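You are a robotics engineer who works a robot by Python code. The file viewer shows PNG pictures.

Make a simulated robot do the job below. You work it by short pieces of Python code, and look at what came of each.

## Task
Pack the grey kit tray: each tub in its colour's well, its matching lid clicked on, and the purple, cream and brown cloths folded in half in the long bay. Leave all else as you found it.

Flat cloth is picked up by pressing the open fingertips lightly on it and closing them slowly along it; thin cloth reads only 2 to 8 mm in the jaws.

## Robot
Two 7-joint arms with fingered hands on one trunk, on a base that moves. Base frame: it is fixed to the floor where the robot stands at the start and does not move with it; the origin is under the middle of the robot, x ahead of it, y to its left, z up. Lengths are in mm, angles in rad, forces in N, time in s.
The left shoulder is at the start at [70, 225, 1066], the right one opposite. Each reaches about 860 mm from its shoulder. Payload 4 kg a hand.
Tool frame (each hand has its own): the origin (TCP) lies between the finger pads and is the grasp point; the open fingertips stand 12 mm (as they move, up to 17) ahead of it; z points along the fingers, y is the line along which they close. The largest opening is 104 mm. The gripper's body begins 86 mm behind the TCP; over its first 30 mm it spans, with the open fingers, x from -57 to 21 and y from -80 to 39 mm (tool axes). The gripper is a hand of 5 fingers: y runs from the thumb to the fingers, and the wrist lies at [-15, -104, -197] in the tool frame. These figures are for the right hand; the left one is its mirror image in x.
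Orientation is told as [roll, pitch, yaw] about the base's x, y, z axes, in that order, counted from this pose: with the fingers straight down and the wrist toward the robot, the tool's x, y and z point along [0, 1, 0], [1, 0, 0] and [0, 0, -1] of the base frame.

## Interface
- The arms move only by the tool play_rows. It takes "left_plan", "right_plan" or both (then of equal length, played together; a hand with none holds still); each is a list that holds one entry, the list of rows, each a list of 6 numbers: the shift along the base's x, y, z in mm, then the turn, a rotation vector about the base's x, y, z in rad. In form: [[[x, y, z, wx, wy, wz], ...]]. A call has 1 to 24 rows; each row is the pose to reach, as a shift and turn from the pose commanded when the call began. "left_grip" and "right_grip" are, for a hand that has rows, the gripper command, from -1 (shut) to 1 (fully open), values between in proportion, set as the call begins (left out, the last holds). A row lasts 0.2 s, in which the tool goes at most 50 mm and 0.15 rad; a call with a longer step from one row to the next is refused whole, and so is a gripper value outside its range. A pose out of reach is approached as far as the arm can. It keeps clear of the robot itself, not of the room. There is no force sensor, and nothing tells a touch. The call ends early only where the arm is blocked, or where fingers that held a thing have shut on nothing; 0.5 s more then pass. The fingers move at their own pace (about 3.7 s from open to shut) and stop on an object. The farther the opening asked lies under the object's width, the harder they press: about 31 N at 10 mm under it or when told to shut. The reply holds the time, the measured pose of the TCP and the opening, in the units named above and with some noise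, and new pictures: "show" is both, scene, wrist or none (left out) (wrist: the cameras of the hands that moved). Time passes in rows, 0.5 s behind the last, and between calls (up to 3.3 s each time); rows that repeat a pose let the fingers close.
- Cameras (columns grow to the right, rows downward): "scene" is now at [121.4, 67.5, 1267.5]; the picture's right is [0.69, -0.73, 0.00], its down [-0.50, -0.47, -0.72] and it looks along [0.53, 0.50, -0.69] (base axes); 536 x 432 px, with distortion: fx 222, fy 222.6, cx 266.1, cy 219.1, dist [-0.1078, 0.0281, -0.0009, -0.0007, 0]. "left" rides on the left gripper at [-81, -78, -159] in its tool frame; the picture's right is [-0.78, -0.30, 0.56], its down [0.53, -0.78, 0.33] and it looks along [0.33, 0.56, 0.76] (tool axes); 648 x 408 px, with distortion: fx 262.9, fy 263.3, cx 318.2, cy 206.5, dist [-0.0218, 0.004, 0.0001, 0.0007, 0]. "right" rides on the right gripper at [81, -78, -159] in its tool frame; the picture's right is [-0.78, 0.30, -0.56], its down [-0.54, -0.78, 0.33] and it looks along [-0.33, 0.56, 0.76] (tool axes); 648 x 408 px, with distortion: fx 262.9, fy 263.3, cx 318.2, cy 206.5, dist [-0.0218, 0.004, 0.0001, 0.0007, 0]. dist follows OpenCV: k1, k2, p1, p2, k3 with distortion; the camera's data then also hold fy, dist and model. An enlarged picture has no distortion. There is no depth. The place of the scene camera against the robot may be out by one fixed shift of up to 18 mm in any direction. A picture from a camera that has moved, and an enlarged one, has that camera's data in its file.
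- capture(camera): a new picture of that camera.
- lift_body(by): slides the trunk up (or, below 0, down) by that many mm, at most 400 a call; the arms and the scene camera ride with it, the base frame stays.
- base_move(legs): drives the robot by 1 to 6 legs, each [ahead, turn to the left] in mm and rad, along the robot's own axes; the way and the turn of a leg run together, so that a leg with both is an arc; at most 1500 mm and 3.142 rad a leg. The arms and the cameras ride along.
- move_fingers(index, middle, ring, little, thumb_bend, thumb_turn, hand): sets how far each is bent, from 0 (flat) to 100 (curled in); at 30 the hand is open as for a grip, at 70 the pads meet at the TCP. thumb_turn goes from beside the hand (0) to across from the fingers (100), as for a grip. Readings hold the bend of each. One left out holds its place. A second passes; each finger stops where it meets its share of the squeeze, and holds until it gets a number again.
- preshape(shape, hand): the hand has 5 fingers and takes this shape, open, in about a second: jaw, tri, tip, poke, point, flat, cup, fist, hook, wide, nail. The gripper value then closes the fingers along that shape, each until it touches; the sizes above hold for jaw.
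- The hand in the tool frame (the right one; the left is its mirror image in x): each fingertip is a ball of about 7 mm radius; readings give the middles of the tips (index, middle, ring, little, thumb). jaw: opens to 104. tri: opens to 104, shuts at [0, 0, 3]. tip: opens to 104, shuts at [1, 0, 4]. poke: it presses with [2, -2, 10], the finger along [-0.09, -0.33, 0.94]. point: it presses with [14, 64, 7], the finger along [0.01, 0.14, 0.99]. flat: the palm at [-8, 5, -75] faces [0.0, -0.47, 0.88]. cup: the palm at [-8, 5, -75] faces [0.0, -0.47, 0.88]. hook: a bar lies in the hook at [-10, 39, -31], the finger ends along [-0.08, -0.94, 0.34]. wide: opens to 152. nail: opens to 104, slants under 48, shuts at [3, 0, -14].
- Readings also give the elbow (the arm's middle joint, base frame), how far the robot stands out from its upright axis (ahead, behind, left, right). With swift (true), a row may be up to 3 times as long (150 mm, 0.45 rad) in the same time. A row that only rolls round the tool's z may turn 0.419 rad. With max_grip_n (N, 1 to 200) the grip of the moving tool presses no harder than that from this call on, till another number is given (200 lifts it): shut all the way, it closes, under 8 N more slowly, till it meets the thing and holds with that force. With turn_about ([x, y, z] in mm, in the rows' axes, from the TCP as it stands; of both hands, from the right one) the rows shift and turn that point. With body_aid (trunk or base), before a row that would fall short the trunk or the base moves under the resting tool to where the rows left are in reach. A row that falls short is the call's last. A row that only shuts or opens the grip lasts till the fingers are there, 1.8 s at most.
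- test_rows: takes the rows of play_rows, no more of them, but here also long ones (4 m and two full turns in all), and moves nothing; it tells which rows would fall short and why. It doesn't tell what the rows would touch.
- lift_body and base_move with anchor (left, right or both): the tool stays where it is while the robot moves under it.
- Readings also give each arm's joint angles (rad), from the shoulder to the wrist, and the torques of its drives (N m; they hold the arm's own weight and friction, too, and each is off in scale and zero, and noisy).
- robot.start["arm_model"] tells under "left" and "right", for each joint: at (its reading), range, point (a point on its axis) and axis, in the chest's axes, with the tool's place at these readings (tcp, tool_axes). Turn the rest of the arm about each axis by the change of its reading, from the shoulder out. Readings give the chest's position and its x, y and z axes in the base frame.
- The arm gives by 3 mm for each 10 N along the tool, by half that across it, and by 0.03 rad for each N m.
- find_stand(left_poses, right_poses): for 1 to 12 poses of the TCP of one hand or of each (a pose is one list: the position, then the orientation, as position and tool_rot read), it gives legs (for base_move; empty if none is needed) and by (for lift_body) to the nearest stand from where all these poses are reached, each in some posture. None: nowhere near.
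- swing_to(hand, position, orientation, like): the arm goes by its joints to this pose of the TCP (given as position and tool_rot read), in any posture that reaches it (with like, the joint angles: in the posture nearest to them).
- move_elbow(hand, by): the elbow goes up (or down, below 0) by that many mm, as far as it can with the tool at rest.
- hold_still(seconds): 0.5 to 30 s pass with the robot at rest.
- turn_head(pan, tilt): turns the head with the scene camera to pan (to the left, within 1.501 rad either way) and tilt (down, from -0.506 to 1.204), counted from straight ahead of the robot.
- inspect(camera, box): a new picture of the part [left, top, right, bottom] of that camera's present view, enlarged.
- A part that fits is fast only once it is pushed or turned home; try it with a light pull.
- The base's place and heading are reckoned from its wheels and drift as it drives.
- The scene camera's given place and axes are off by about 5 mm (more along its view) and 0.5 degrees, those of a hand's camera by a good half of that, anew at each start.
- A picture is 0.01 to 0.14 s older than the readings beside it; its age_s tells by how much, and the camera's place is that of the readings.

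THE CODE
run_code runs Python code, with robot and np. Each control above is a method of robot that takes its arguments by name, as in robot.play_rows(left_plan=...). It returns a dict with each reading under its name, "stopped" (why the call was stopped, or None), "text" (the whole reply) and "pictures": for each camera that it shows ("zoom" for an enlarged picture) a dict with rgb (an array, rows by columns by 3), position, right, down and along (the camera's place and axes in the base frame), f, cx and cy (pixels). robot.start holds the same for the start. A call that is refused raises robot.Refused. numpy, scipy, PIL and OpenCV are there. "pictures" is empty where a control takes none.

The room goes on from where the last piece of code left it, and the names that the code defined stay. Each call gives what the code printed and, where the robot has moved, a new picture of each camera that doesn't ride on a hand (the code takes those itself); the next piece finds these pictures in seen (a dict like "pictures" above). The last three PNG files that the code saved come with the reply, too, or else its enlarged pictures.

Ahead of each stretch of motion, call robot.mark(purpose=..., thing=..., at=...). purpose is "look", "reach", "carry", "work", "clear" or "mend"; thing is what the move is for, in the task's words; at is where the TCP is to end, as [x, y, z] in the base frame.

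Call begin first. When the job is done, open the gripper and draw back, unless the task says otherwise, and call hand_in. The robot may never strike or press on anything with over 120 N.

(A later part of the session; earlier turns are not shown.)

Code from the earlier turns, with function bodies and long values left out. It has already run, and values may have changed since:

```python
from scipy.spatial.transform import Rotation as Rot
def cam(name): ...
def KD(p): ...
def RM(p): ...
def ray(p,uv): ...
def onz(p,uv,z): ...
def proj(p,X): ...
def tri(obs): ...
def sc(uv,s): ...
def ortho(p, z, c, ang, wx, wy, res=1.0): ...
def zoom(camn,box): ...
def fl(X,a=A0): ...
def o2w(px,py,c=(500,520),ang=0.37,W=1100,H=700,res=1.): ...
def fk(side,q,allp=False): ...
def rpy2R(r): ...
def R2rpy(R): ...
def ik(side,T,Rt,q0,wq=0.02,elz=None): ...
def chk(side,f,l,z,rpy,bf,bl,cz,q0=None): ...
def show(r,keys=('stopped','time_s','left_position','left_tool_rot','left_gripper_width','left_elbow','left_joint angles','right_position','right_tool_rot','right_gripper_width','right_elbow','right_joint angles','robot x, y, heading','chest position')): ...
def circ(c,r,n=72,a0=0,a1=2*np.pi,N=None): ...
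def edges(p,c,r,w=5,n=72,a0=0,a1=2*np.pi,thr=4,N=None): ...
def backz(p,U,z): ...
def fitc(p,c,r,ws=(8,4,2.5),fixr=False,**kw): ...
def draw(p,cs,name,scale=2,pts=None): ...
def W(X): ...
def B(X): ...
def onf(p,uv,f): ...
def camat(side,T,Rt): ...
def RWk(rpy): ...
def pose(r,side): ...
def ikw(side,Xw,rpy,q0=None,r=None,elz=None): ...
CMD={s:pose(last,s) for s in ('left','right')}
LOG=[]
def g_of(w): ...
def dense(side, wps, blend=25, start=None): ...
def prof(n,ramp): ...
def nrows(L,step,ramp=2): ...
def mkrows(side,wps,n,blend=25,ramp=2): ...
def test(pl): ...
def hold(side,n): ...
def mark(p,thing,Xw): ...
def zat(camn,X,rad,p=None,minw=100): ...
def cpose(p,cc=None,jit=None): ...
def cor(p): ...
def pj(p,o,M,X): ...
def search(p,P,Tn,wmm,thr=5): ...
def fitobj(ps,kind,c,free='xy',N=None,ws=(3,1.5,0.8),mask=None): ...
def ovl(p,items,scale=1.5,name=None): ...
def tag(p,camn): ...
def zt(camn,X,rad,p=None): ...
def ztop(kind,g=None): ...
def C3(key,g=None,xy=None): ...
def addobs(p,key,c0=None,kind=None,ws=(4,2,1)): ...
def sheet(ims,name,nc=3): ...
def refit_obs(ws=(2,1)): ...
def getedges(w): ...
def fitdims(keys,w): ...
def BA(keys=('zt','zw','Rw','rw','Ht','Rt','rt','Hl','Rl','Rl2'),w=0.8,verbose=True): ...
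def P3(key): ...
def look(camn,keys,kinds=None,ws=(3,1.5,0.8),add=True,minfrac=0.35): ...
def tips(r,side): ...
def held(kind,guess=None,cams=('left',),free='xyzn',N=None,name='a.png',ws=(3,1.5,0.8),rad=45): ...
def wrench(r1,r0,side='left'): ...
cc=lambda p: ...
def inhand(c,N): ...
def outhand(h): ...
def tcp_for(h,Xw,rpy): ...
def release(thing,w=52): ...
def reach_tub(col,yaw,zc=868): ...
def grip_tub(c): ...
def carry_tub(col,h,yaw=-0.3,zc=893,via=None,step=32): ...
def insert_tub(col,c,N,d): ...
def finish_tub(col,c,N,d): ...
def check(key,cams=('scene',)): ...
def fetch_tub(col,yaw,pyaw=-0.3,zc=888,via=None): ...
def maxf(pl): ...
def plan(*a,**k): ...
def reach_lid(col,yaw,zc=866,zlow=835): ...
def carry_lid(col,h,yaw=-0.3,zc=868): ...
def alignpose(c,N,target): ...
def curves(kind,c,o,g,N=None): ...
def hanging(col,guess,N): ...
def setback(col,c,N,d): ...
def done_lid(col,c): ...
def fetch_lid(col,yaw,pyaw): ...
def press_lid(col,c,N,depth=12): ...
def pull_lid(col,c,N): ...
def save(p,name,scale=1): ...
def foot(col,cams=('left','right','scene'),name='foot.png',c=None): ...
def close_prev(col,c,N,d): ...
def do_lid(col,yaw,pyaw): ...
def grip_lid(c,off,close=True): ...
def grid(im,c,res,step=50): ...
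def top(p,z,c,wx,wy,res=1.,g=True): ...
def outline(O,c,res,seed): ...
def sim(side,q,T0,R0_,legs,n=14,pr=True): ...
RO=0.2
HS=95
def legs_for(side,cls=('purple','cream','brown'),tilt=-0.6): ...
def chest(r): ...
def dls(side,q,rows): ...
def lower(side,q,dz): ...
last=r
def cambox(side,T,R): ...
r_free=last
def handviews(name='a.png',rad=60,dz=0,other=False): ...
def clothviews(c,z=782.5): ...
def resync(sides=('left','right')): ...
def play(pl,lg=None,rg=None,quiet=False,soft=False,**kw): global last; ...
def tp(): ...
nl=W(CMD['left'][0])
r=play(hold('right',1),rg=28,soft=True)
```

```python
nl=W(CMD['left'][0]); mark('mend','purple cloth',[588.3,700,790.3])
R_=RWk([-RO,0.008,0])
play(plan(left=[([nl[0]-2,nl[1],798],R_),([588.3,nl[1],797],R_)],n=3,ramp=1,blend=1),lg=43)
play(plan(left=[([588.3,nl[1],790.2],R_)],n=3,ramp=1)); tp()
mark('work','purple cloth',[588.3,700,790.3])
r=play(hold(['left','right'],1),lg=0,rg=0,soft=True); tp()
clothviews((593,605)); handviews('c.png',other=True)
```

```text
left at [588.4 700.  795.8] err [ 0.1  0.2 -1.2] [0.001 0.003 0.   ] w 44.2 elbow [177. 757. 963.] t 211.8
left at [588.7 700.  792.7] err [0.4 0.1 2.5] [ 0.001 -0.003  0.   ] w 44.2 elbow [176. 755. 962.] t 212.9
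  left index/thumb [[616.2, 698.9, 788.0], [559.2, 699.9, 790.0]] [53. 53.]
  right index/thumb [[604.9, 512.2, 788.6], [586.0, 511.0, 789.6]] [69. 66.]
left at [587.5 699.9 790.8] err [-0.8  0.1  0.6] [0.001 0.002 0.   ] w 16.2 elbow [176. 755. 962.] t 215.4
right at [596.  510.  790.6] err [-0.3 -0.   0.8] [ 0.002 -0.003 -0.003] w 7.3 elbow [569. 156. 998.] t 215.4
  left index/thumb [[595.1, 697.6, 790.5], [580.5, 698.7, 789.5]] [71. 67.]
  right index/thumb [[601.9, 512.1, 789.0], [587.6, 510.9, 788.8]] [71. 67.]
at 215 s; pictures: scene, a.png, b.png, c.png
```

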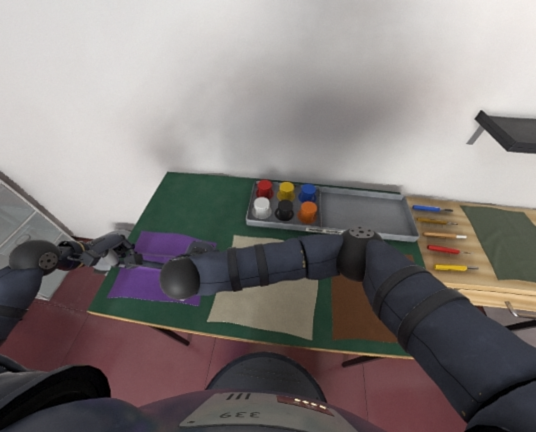

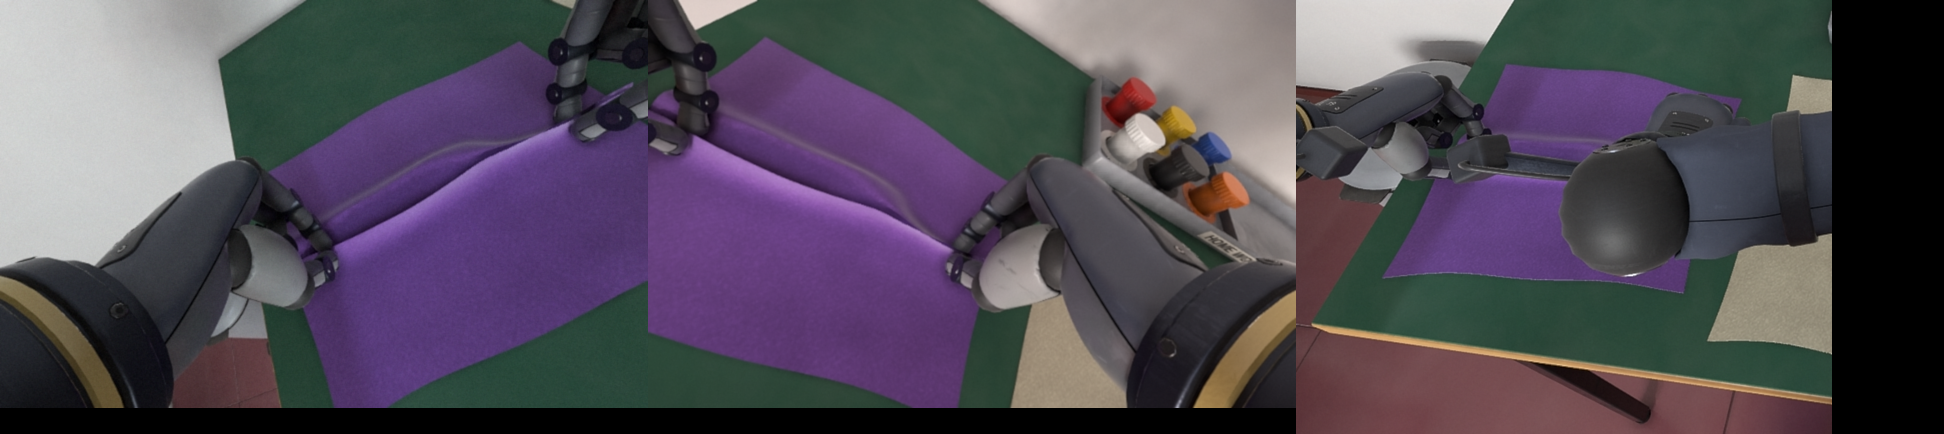

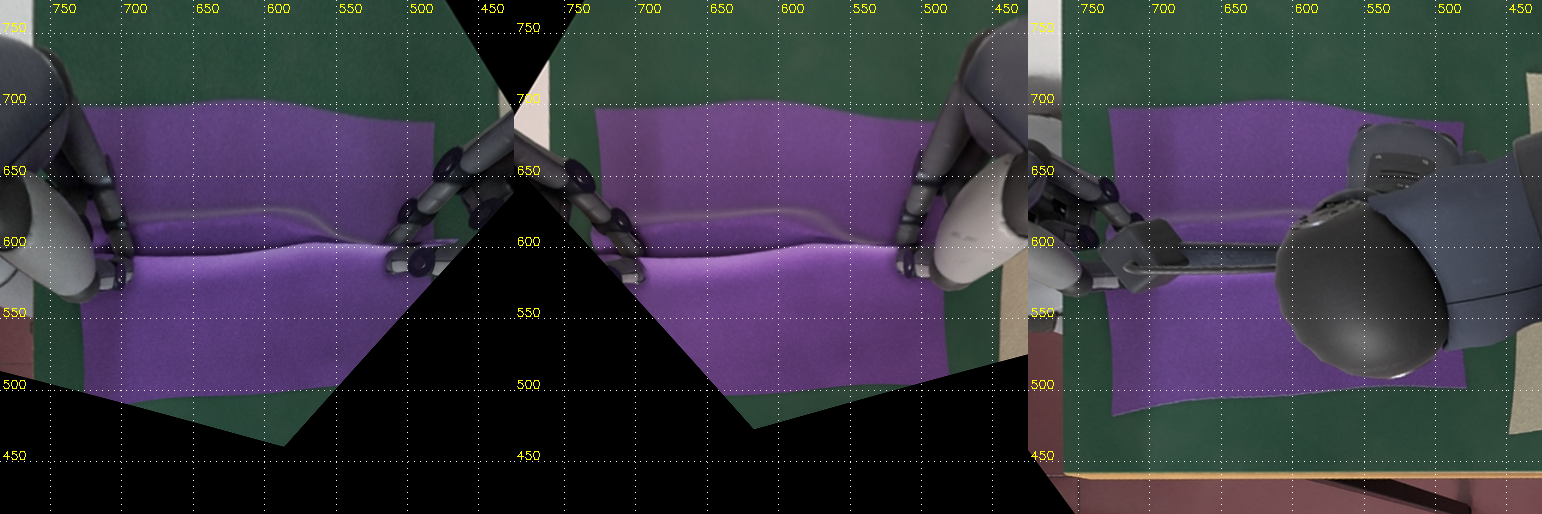

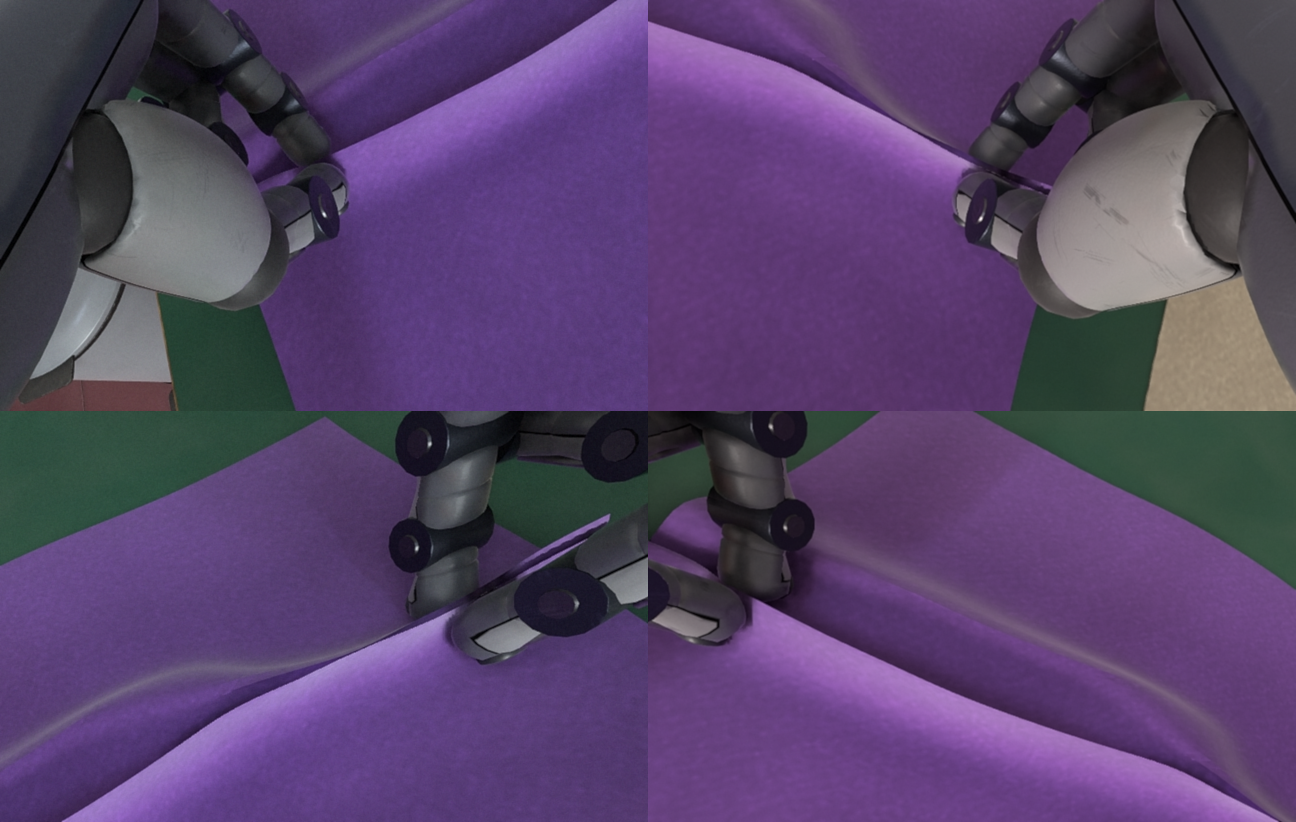

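```python
mark('mend','purple cloth',[590,700,790])
dn=np.array([[0,0,-0.5,0,0,0.]]); 
r=play({'left':dn,'right':dn},soft=True,quiet=True) if False else None
r=play(hold(['left','right'],1),lg=62,rg=72,soft=True); tp()
if last['right_gripper_width']<66: r=play(hold(['left','right'],1),soft=True); tp()
clothviews((593,605));
```

```text
left at [587.1 699.4 791.4] err [-1.2 -0.4  1.2] [ 0.001 -0.001 -0.002] w 71.3 elbow [175. 756. 962.] t 216.7
right at [597.1 510.1 792.1] err [0.8 0.1 2.3] [ 0.004 -0.007 -0.005] w 71.0 elbow [570. 155. 999.] t 216.7
  left index/thumb [[632.8, 699.1, 788.7], [540.8, 697.6, 789.9]] [40. 41.]
  right index/thumb [[635.6, 509.8, 787.4], [557.1, 512.3, 788.2]] [45. 41.]
at 217 s; pictures: scene, a.png, b.png
```

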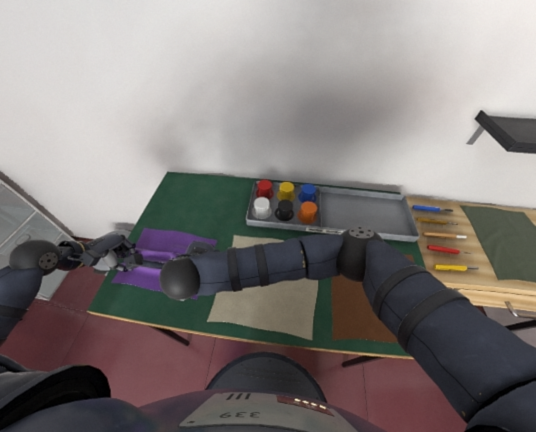

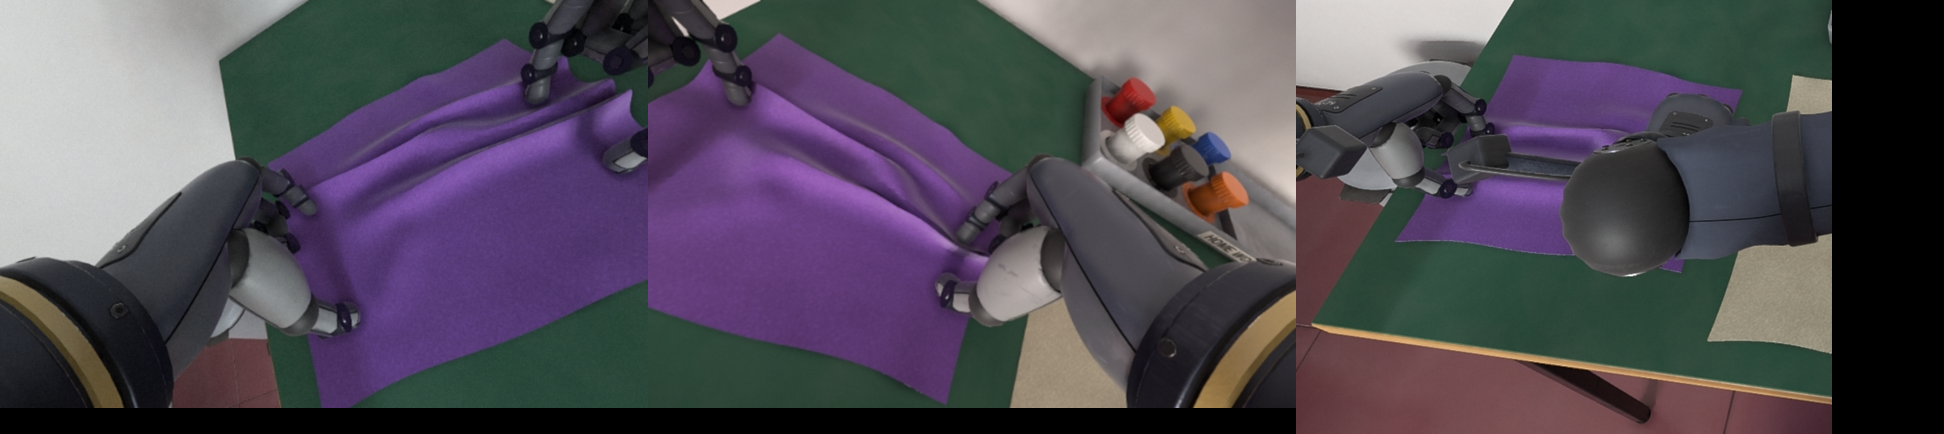

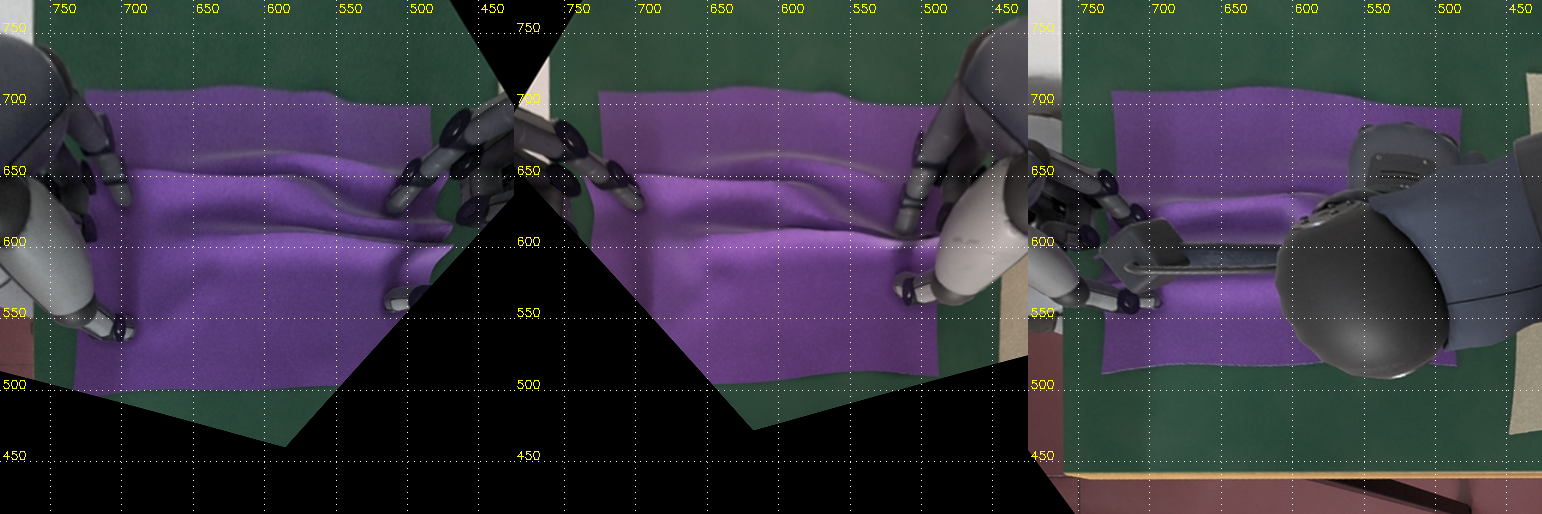

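```python
clothviews((593,605));
r=robot.capture(camera='scene'); print(r['text'][:600])
```

```text
taken
at 218 s; pictures: a.png, b.png
```

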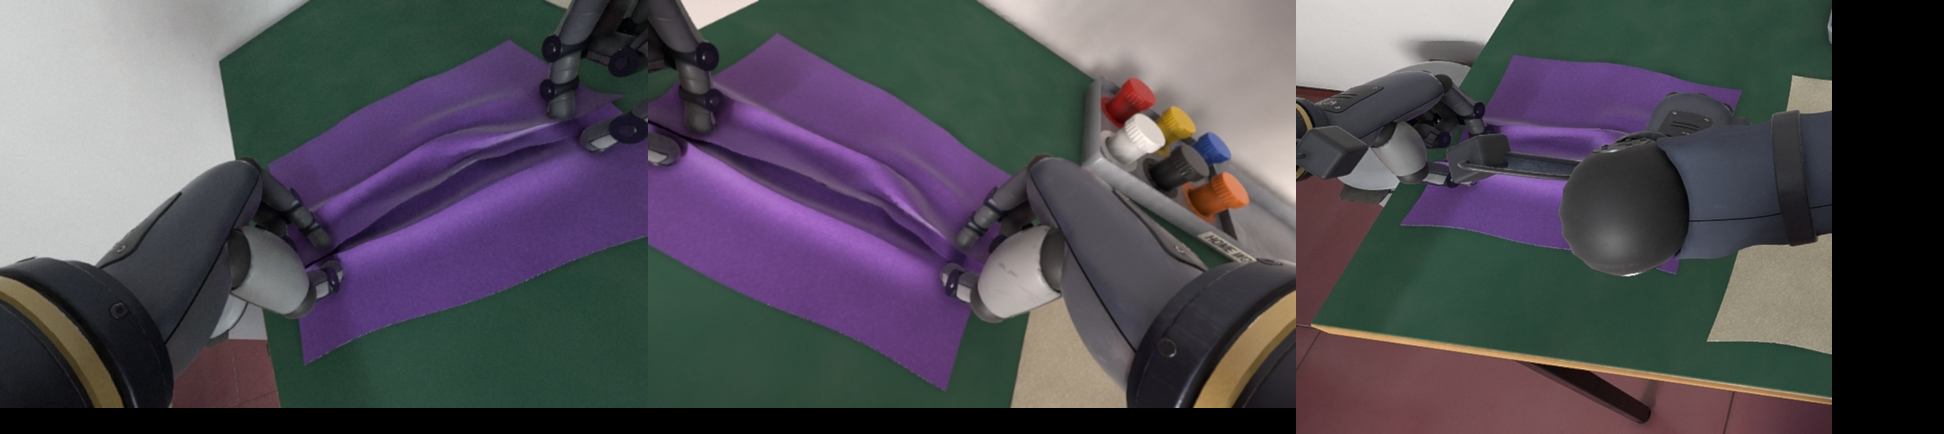

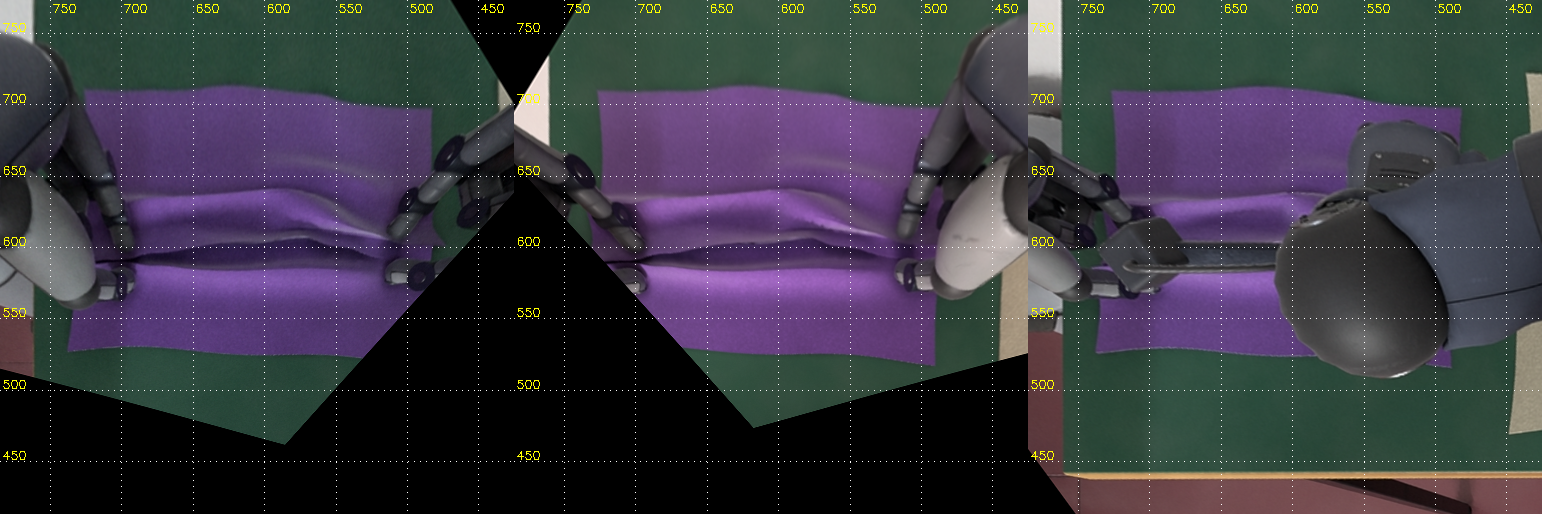

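```python
mark('mend','purple cloth',[575,700,830])
r=play(plan(left=[([588,700,806],None),([572,700,830],[-RO,0.008,0])],right=[([596,510,806],None),([572,510,830],[RO,0.012,0])],n=4,ramp=1,blend=8),soft=True,max_grip_n=6); tp()
clothviews((593,605));
```

```text
left at [571.9 700.  828.6] err [-0.1 -0.  -1.4] [-0.001  0.002  0.001] w 62.0 elbow [162. 756. 971.] t 219.5
right at [572.8 509.8 829.4] err [ 0.8 -0.2 -0.6] [ 0.001 -0.003 -0.004] w 73.3 elbow [ 572.  163. 1008.] t 219.5
  left index/thumb [[610.2, 699.3, 824.3], [533.1, 699.1, 825.8]] [46. 47.]
  right index/thumb [[615.6, 509.8, 825.3], [529.0, 510.5, 826.9]] [42. 42.]
at 220 s; pictures: scene, a.png, b.png
```

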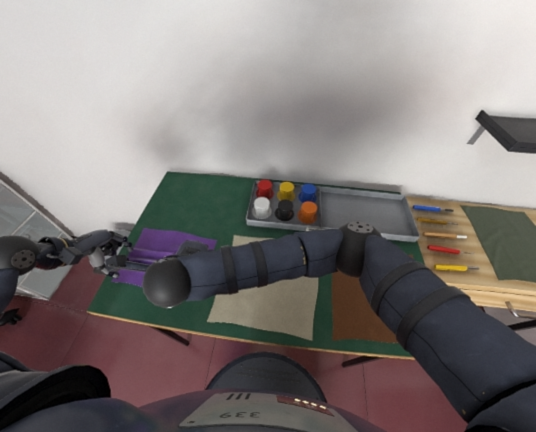

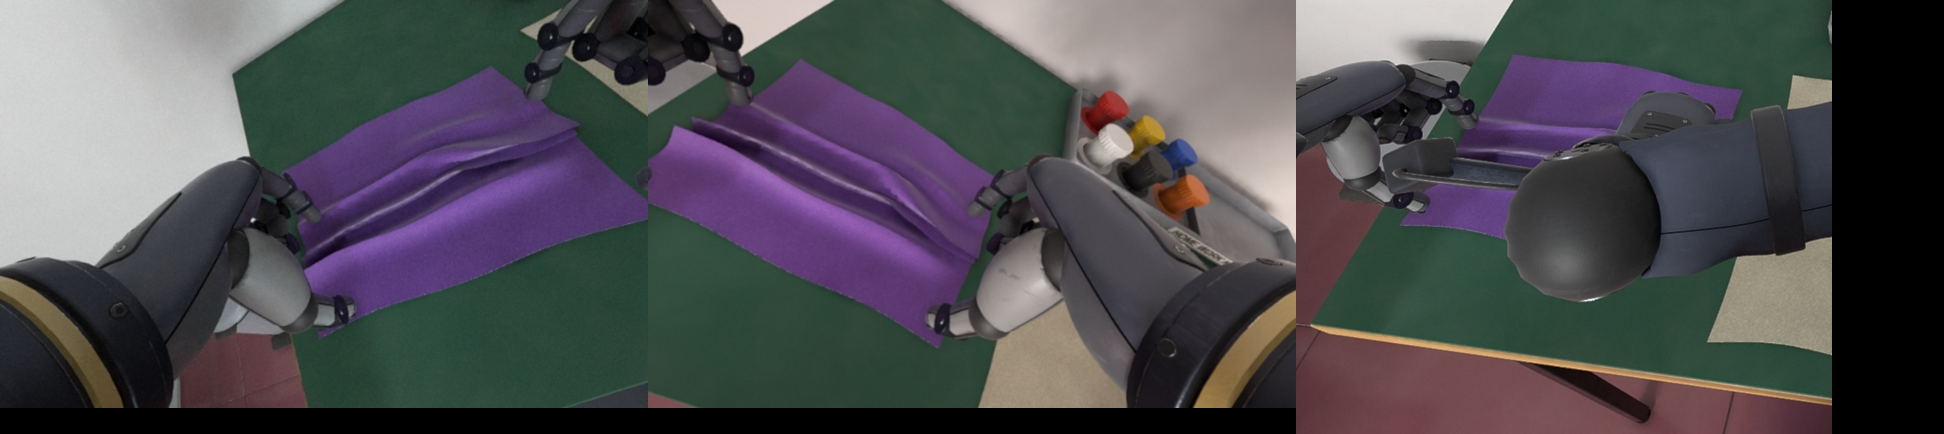

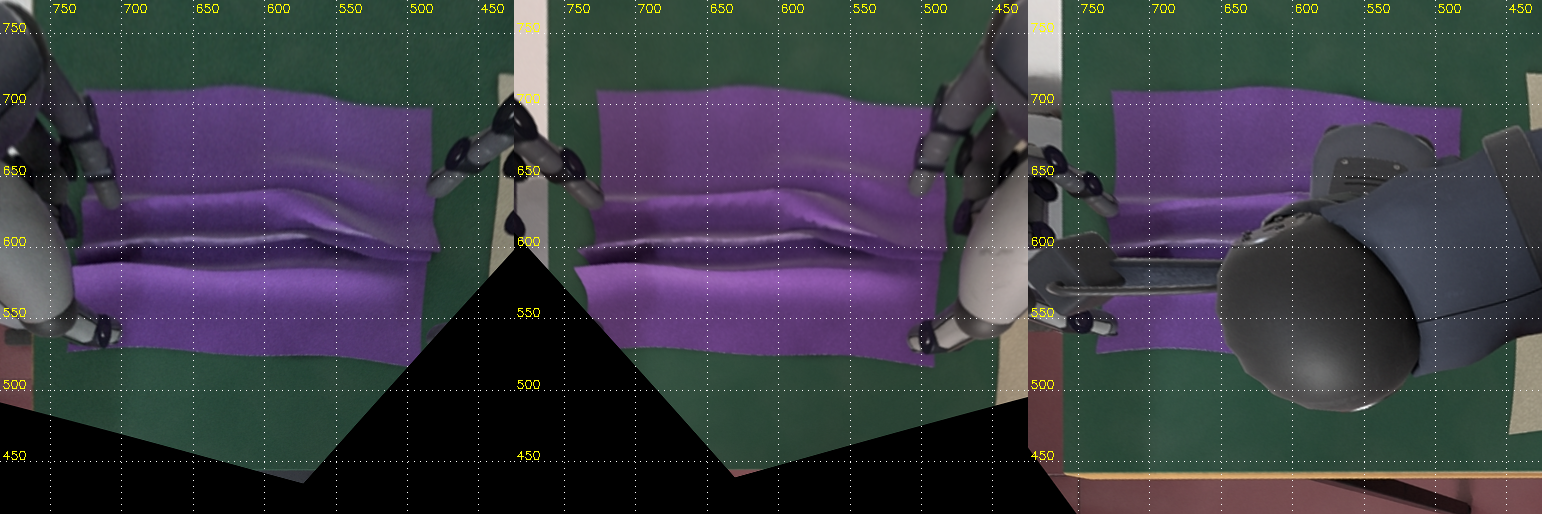

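```python
mark('mend','purple cloth',[676,700,800])
pl=plan(left=[([668,700,828],None),([678,700,800],None)],right=[([660,512,828],None),([670,512,800],None)],n=11,ramp=3,blend=20)
r=test(pl)
r=play(pl,lg=0,rg=0,soft=True,max_grip_n=10); tp(); r_free=r; print(r['left_fingertips'][0],r['left_fingertips'][4],r['right_fingertips'][0],r['right_fingertips'][4])
```

```text
every row is in reach
left fingertips at the last pose, as now bent (base frame): [[408.0, 914.0, 794.0], [363.0, 916.0, 843.0], [353.0, 931.0, 847.0], [347.0, 943.0, 852.0], [337.0, 886.0, 796.0]]
right fingertips at the last pose, as now bent (base frame): [[475.0, 739.0, 795.0], [439.0, 706.0, 844.0], [442.0, 687.0, 849.0], [446.0, 675.0, 853.0], [394.0, 707.0, 797.0]]
left at [678.4 700.2 798.6] err [ 0.4  0.2 -1.4] [0.001 0.002 0.   ] w 0.0 elbow [267. 785. 970.] t 222.2
right at [670.6 512.8 799.3] err [ 0.6  0.8 -0.7] [ 0.001 -0.003 -0.004] w 1.3 elbow [ 580.  149. 1014.] t 222.2
  left index/thumb [[681.0, 697.0, 795.2], [671.3, 699.7, 795.5]] [70. 70.]
  right index/thumb [[675.0, 515.5, 795.3], [658.8, 513.2, 796.0]] [70. 67.]
[-2.5, 2.7, 3.9] [0.1, -7.0, 3.2] [1.9, 4.4, 4.4] [-0.3, -11.8, 3.4]
at 222 s; pictures: scene
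```

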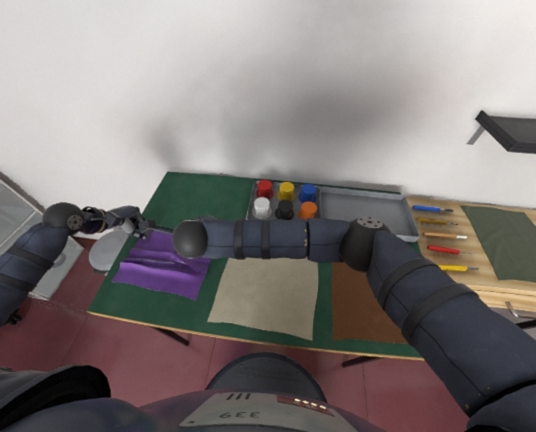

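```python
CMD['left']=(CMD['left'][0]+[0,0,-1.2],CMD['left'][1]); CMD['right']=(CMD['right'][0]+B([0.6,0,-0.5]),CMD['right'][1])
mark('mend','purple cloth',[760,700,792])
r=play(plan(left=[([680,700,791.8],None)],right=[([673,512,791.8],None)],n=2,ramp=1)); tp()
pl=plan(left=[([760,700,791.8],None)],right=[([763,512,791.8],None)],step=13,ramp=2); t=test(pl)
if 'every row' in t['text']:
    r=play(pl,soft=True); tp(); clothviews((660,605))
```

```text
left at [679.9 700.2 792.9] err [-0.1  0.2  1.1] [0.001 0.001 0.002] w 0.0 elbow [269. 783. 968.] t 223.1
right at [672.2 512.4 792.1] err [-0.8  0.4  0.3] [ 0.003 -0.003 -0.004] w 0.0 elbow [ 578.  149. 1011.] t 223.1
  left index/thumb [[682.3, 696.5, 789.5], [672.8, 699.6, 789.8]] [70. 70.]
  right index/thumb [[676.6, 515.2, 788.1], [664.6, 512.7, 789.1]] [70. 70.]
every row is in reach
left fingertips at the last pose, as now bent (base frame): [[453.0, 927.0, 788.0], [438.0, 947.0, 841.0], [430.0, 963.0, 846.0], [425.0, 974.0, 850.0], [443.0, 928.0, 788.0]]
right fingertips at the last pose, as now bent (base frame): [[524.0, 761.0, 788.0], [526.0, 739.0, 840.0], [529.0, 721.0, 846.0], [532.0, 708.0, 848.0], [514.0, 755.0, 789.0]]
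left at [759.5 700.1 792.6] err [-0.5  0.1  0.8] [-0.001  0.004  0.003] w 0.0 elbow [349. 765. 951.] t 225.3
right at [762.5 512.4 792.4] err [-0.5  0.4  0.6] [ 0.003 -0.003 -0.004] w 0.0 elbow [ 581.  162. 1027.] t 225.3
  left index/thumb [[754.1, 695.8, 792.5], [759.0, 706.7, 789.1]] [72. 70.]
  right index/thumb [[764.9, 516.8, 789.4], [756.0, 512.1, 790.8]] [70. 71.]
at 226 s; pictures: scene, a.png, b.png
```

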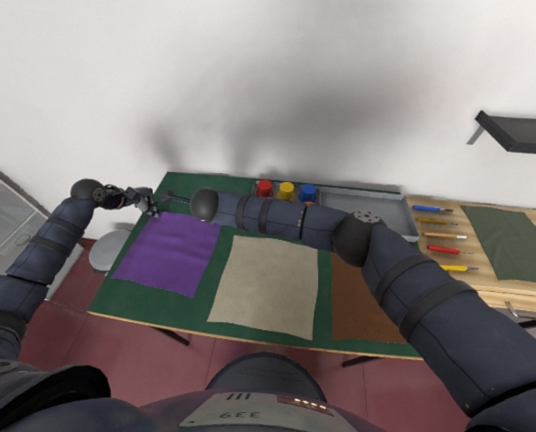

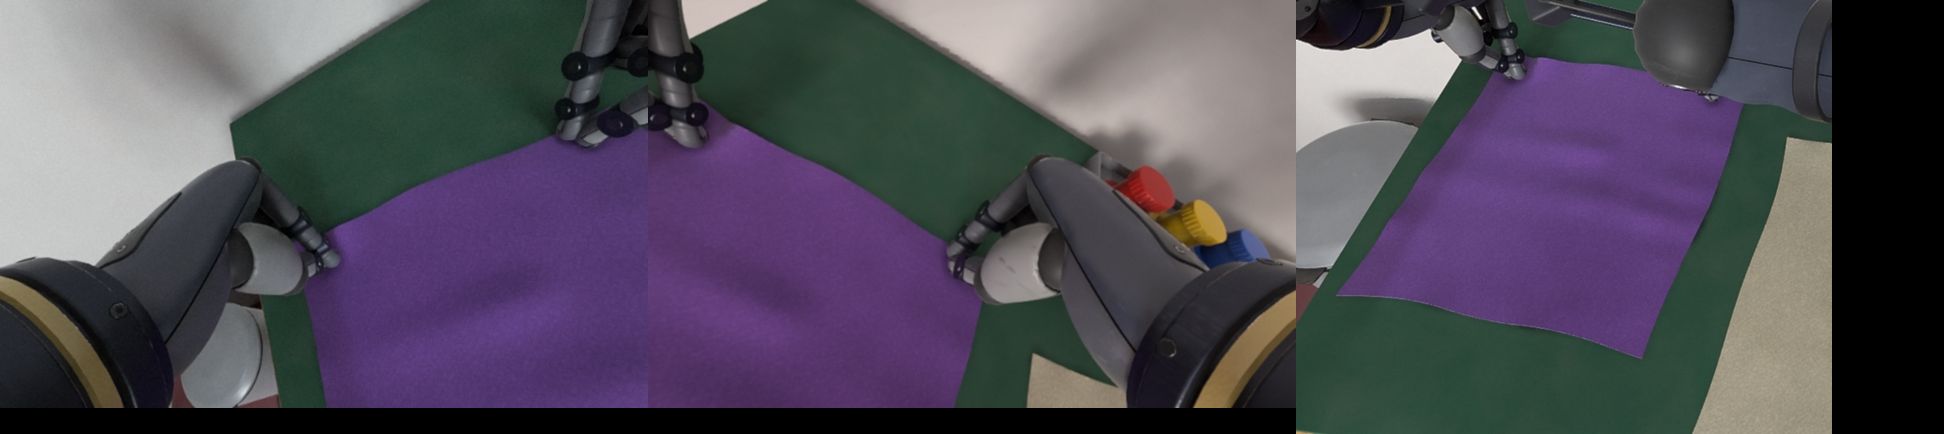

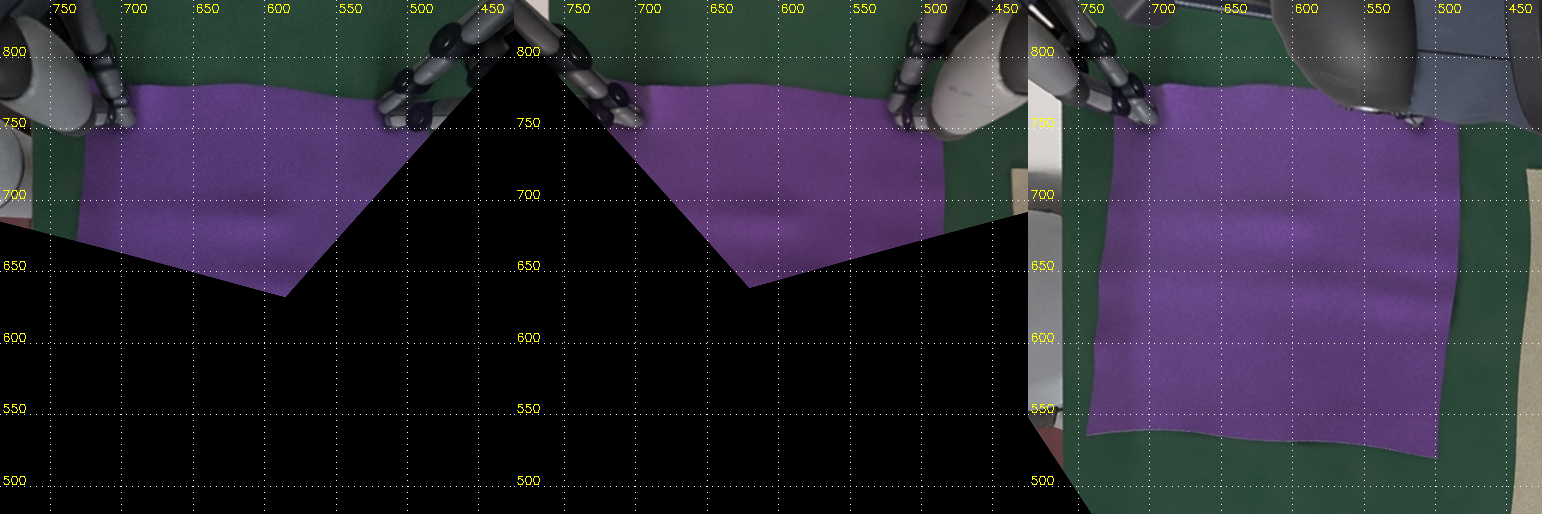

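```python
def hands(c,yaw,z,hs=HS,pitch=0.008,ro=RO):
    ey=np.array([-np.sin(yaw),np.cos(yaw)])
    return {'left':(np.r_[np.array(c)+hs*ey,z],[-ro,pitch,yaw]),'right':(np.r_[np.array(c)-hs*ey,z],[ro,pitch,yaw])}
def both(*poses,**k): return plan(left=[p['left'] for p in poses],right=[p['right'] for p in poses],**k)
def up(dz,df=0): return {s_:(W(CMD[s_][0])+[df,0,dz],None) for s_ in ('left','right')}
mark('reach','purple cloth',hands((654,613),-0.065,815)['left'][0])
pl=both(up(22),hands((654,613),-0.065,816),step=24,blend=14); t=test(pl)
r=play(pl,lg=30,rg=30,max_grip_n=10); tp()
L_,R_,S_=clothviews((654,613))
```

```text
every row is in reach
left fingertips at the last pose, as now bent (base frame): [[350.0, 896.0, 815.0], [345.0, 920.0, 872.0], [338.0, 937.0, 874.0], [333.0, 947.0, 877.0], [350.0, 907.0, 813.0]]
right fingertips at the last pose, as now bent (base frame): [[412.0, 725.0, 813.0], [416.0, 701.0, 872.0], [420.0, 683.0, 876.0], [423.0, 671.0, 877.0], [406.0, 718.0, 814.0]]
left at [659.3 708.  815.5] err [-0.9  0.2 -0.5] [0.003 0.001 0.002] w 30.4 elbow [251. 791. 984.] t 228.8
right at [647.5 518.6 815.9] err [-0.3  0.4 -0.1] [-0.003  0.001  0.003] w 30.4 elbow [ 576.  163. 1017.] t 228.8
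  left index/thumb [[681.9, 705.6, 811.0], [635.5, 708.7, 812.9]] [58. 58.]
  right index/thumb [[669.6, 518.4, 811.6], [624.3, 520.2, 813.0]] [58. 59.]
at 229 s; pictures: scene, a.png, b.png
```

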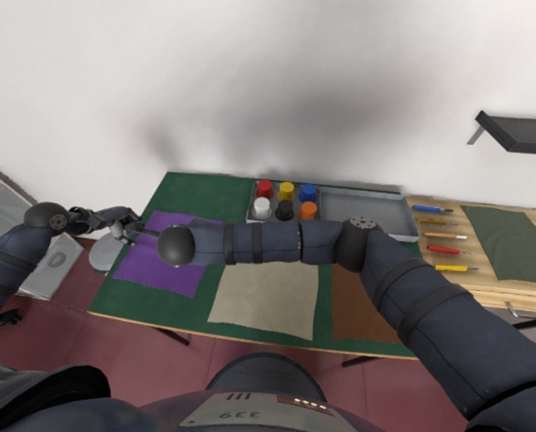

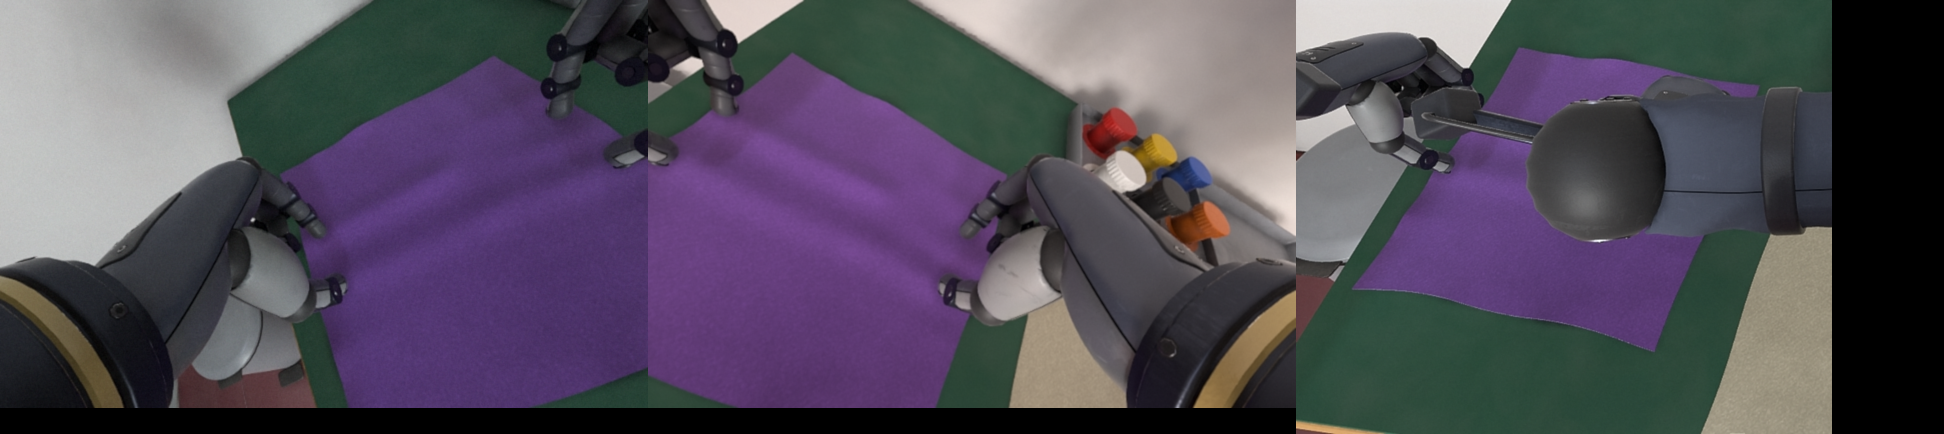

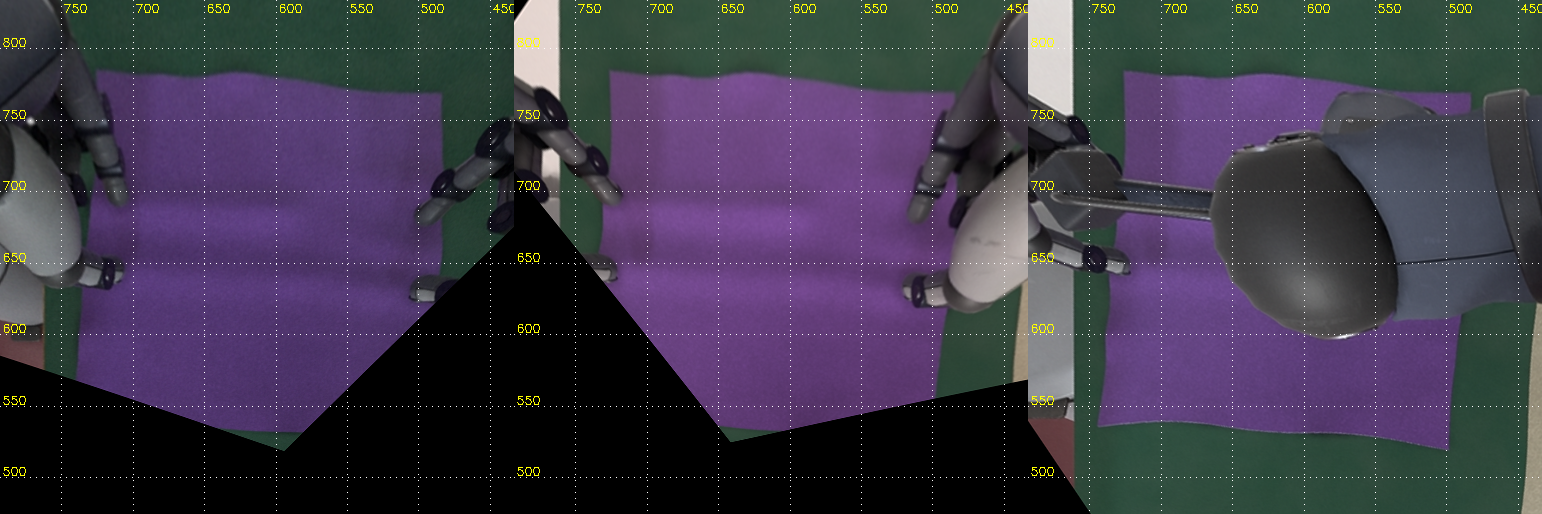

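```python
H_=hands((653.8,613.5),-0.065,791.6,pitch=-0.002); H_['left'][0][0]+=1; H_['right'][0][0]-=1; r_free=last
mark('reach','purple cloth',H_['left'][0])
r=play(both(H_,step=9)); tp()
for s_ in ('left','right'): print(wrench(r,r_free,s_))
mark('work','purple cloth',H_['left'][0])
r=play(hold(['left','right'],1),lg=0,rg=0,max_grip_n=6,soft=True); tp()
clothviews((654,613)); handviews('c.png',other=True)
```

```text
left at [660.4 709.1 793.2] err [-0.6  0.8  1.6] [0.005 0.002 0.003] w 30.7 elbow [250. 785. 974.] t 230.3
right at [646.  519.1 792.3] err [-0.6  0.4  0.7] [0.001 0.002 0.003] w 30.4 elbow [ 571.  163. 1008.] t 230.3
  left index/thumb [[683.1, 706.7, 788.9], [636.4, 710.2, 790.8]] [58. 58.]
  right index/thumb [[668.2, 519.0, 788.2], [622.9, 520.8, 789.2]] [58. 59.]
(array([-5.2,  1.9,  4. ]), array([-0.43, -1.15,  0.28]))
(array([-1.1, -3.9,  3.5]), array([ 0.69, -0.01,  0.16]))
left at [660.2 708.5 792.5] err [-0.7  0.2  0.9] [0.003 0.004 0.002] w 0.0 elbow [250. 785. 974.] t 232.4
right at [646.3 518.9 791.8] err [-0.4  0.2  0.2] [-0.001  0.002  0.002] w 1.7 elbow [ 571.  163. 1008.] t 232.4
  left index/thumb [[654.8, 705.4, 791.8], [644.0, 709.0, 790.9]] [72. 63.]
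  right index/thumb [[647.8, 521.9, 789.4], [635.1, 520.1, 789.4]] [71. 67.]
at 232 s; pictures: scene, a.png, b.png, c.png
```

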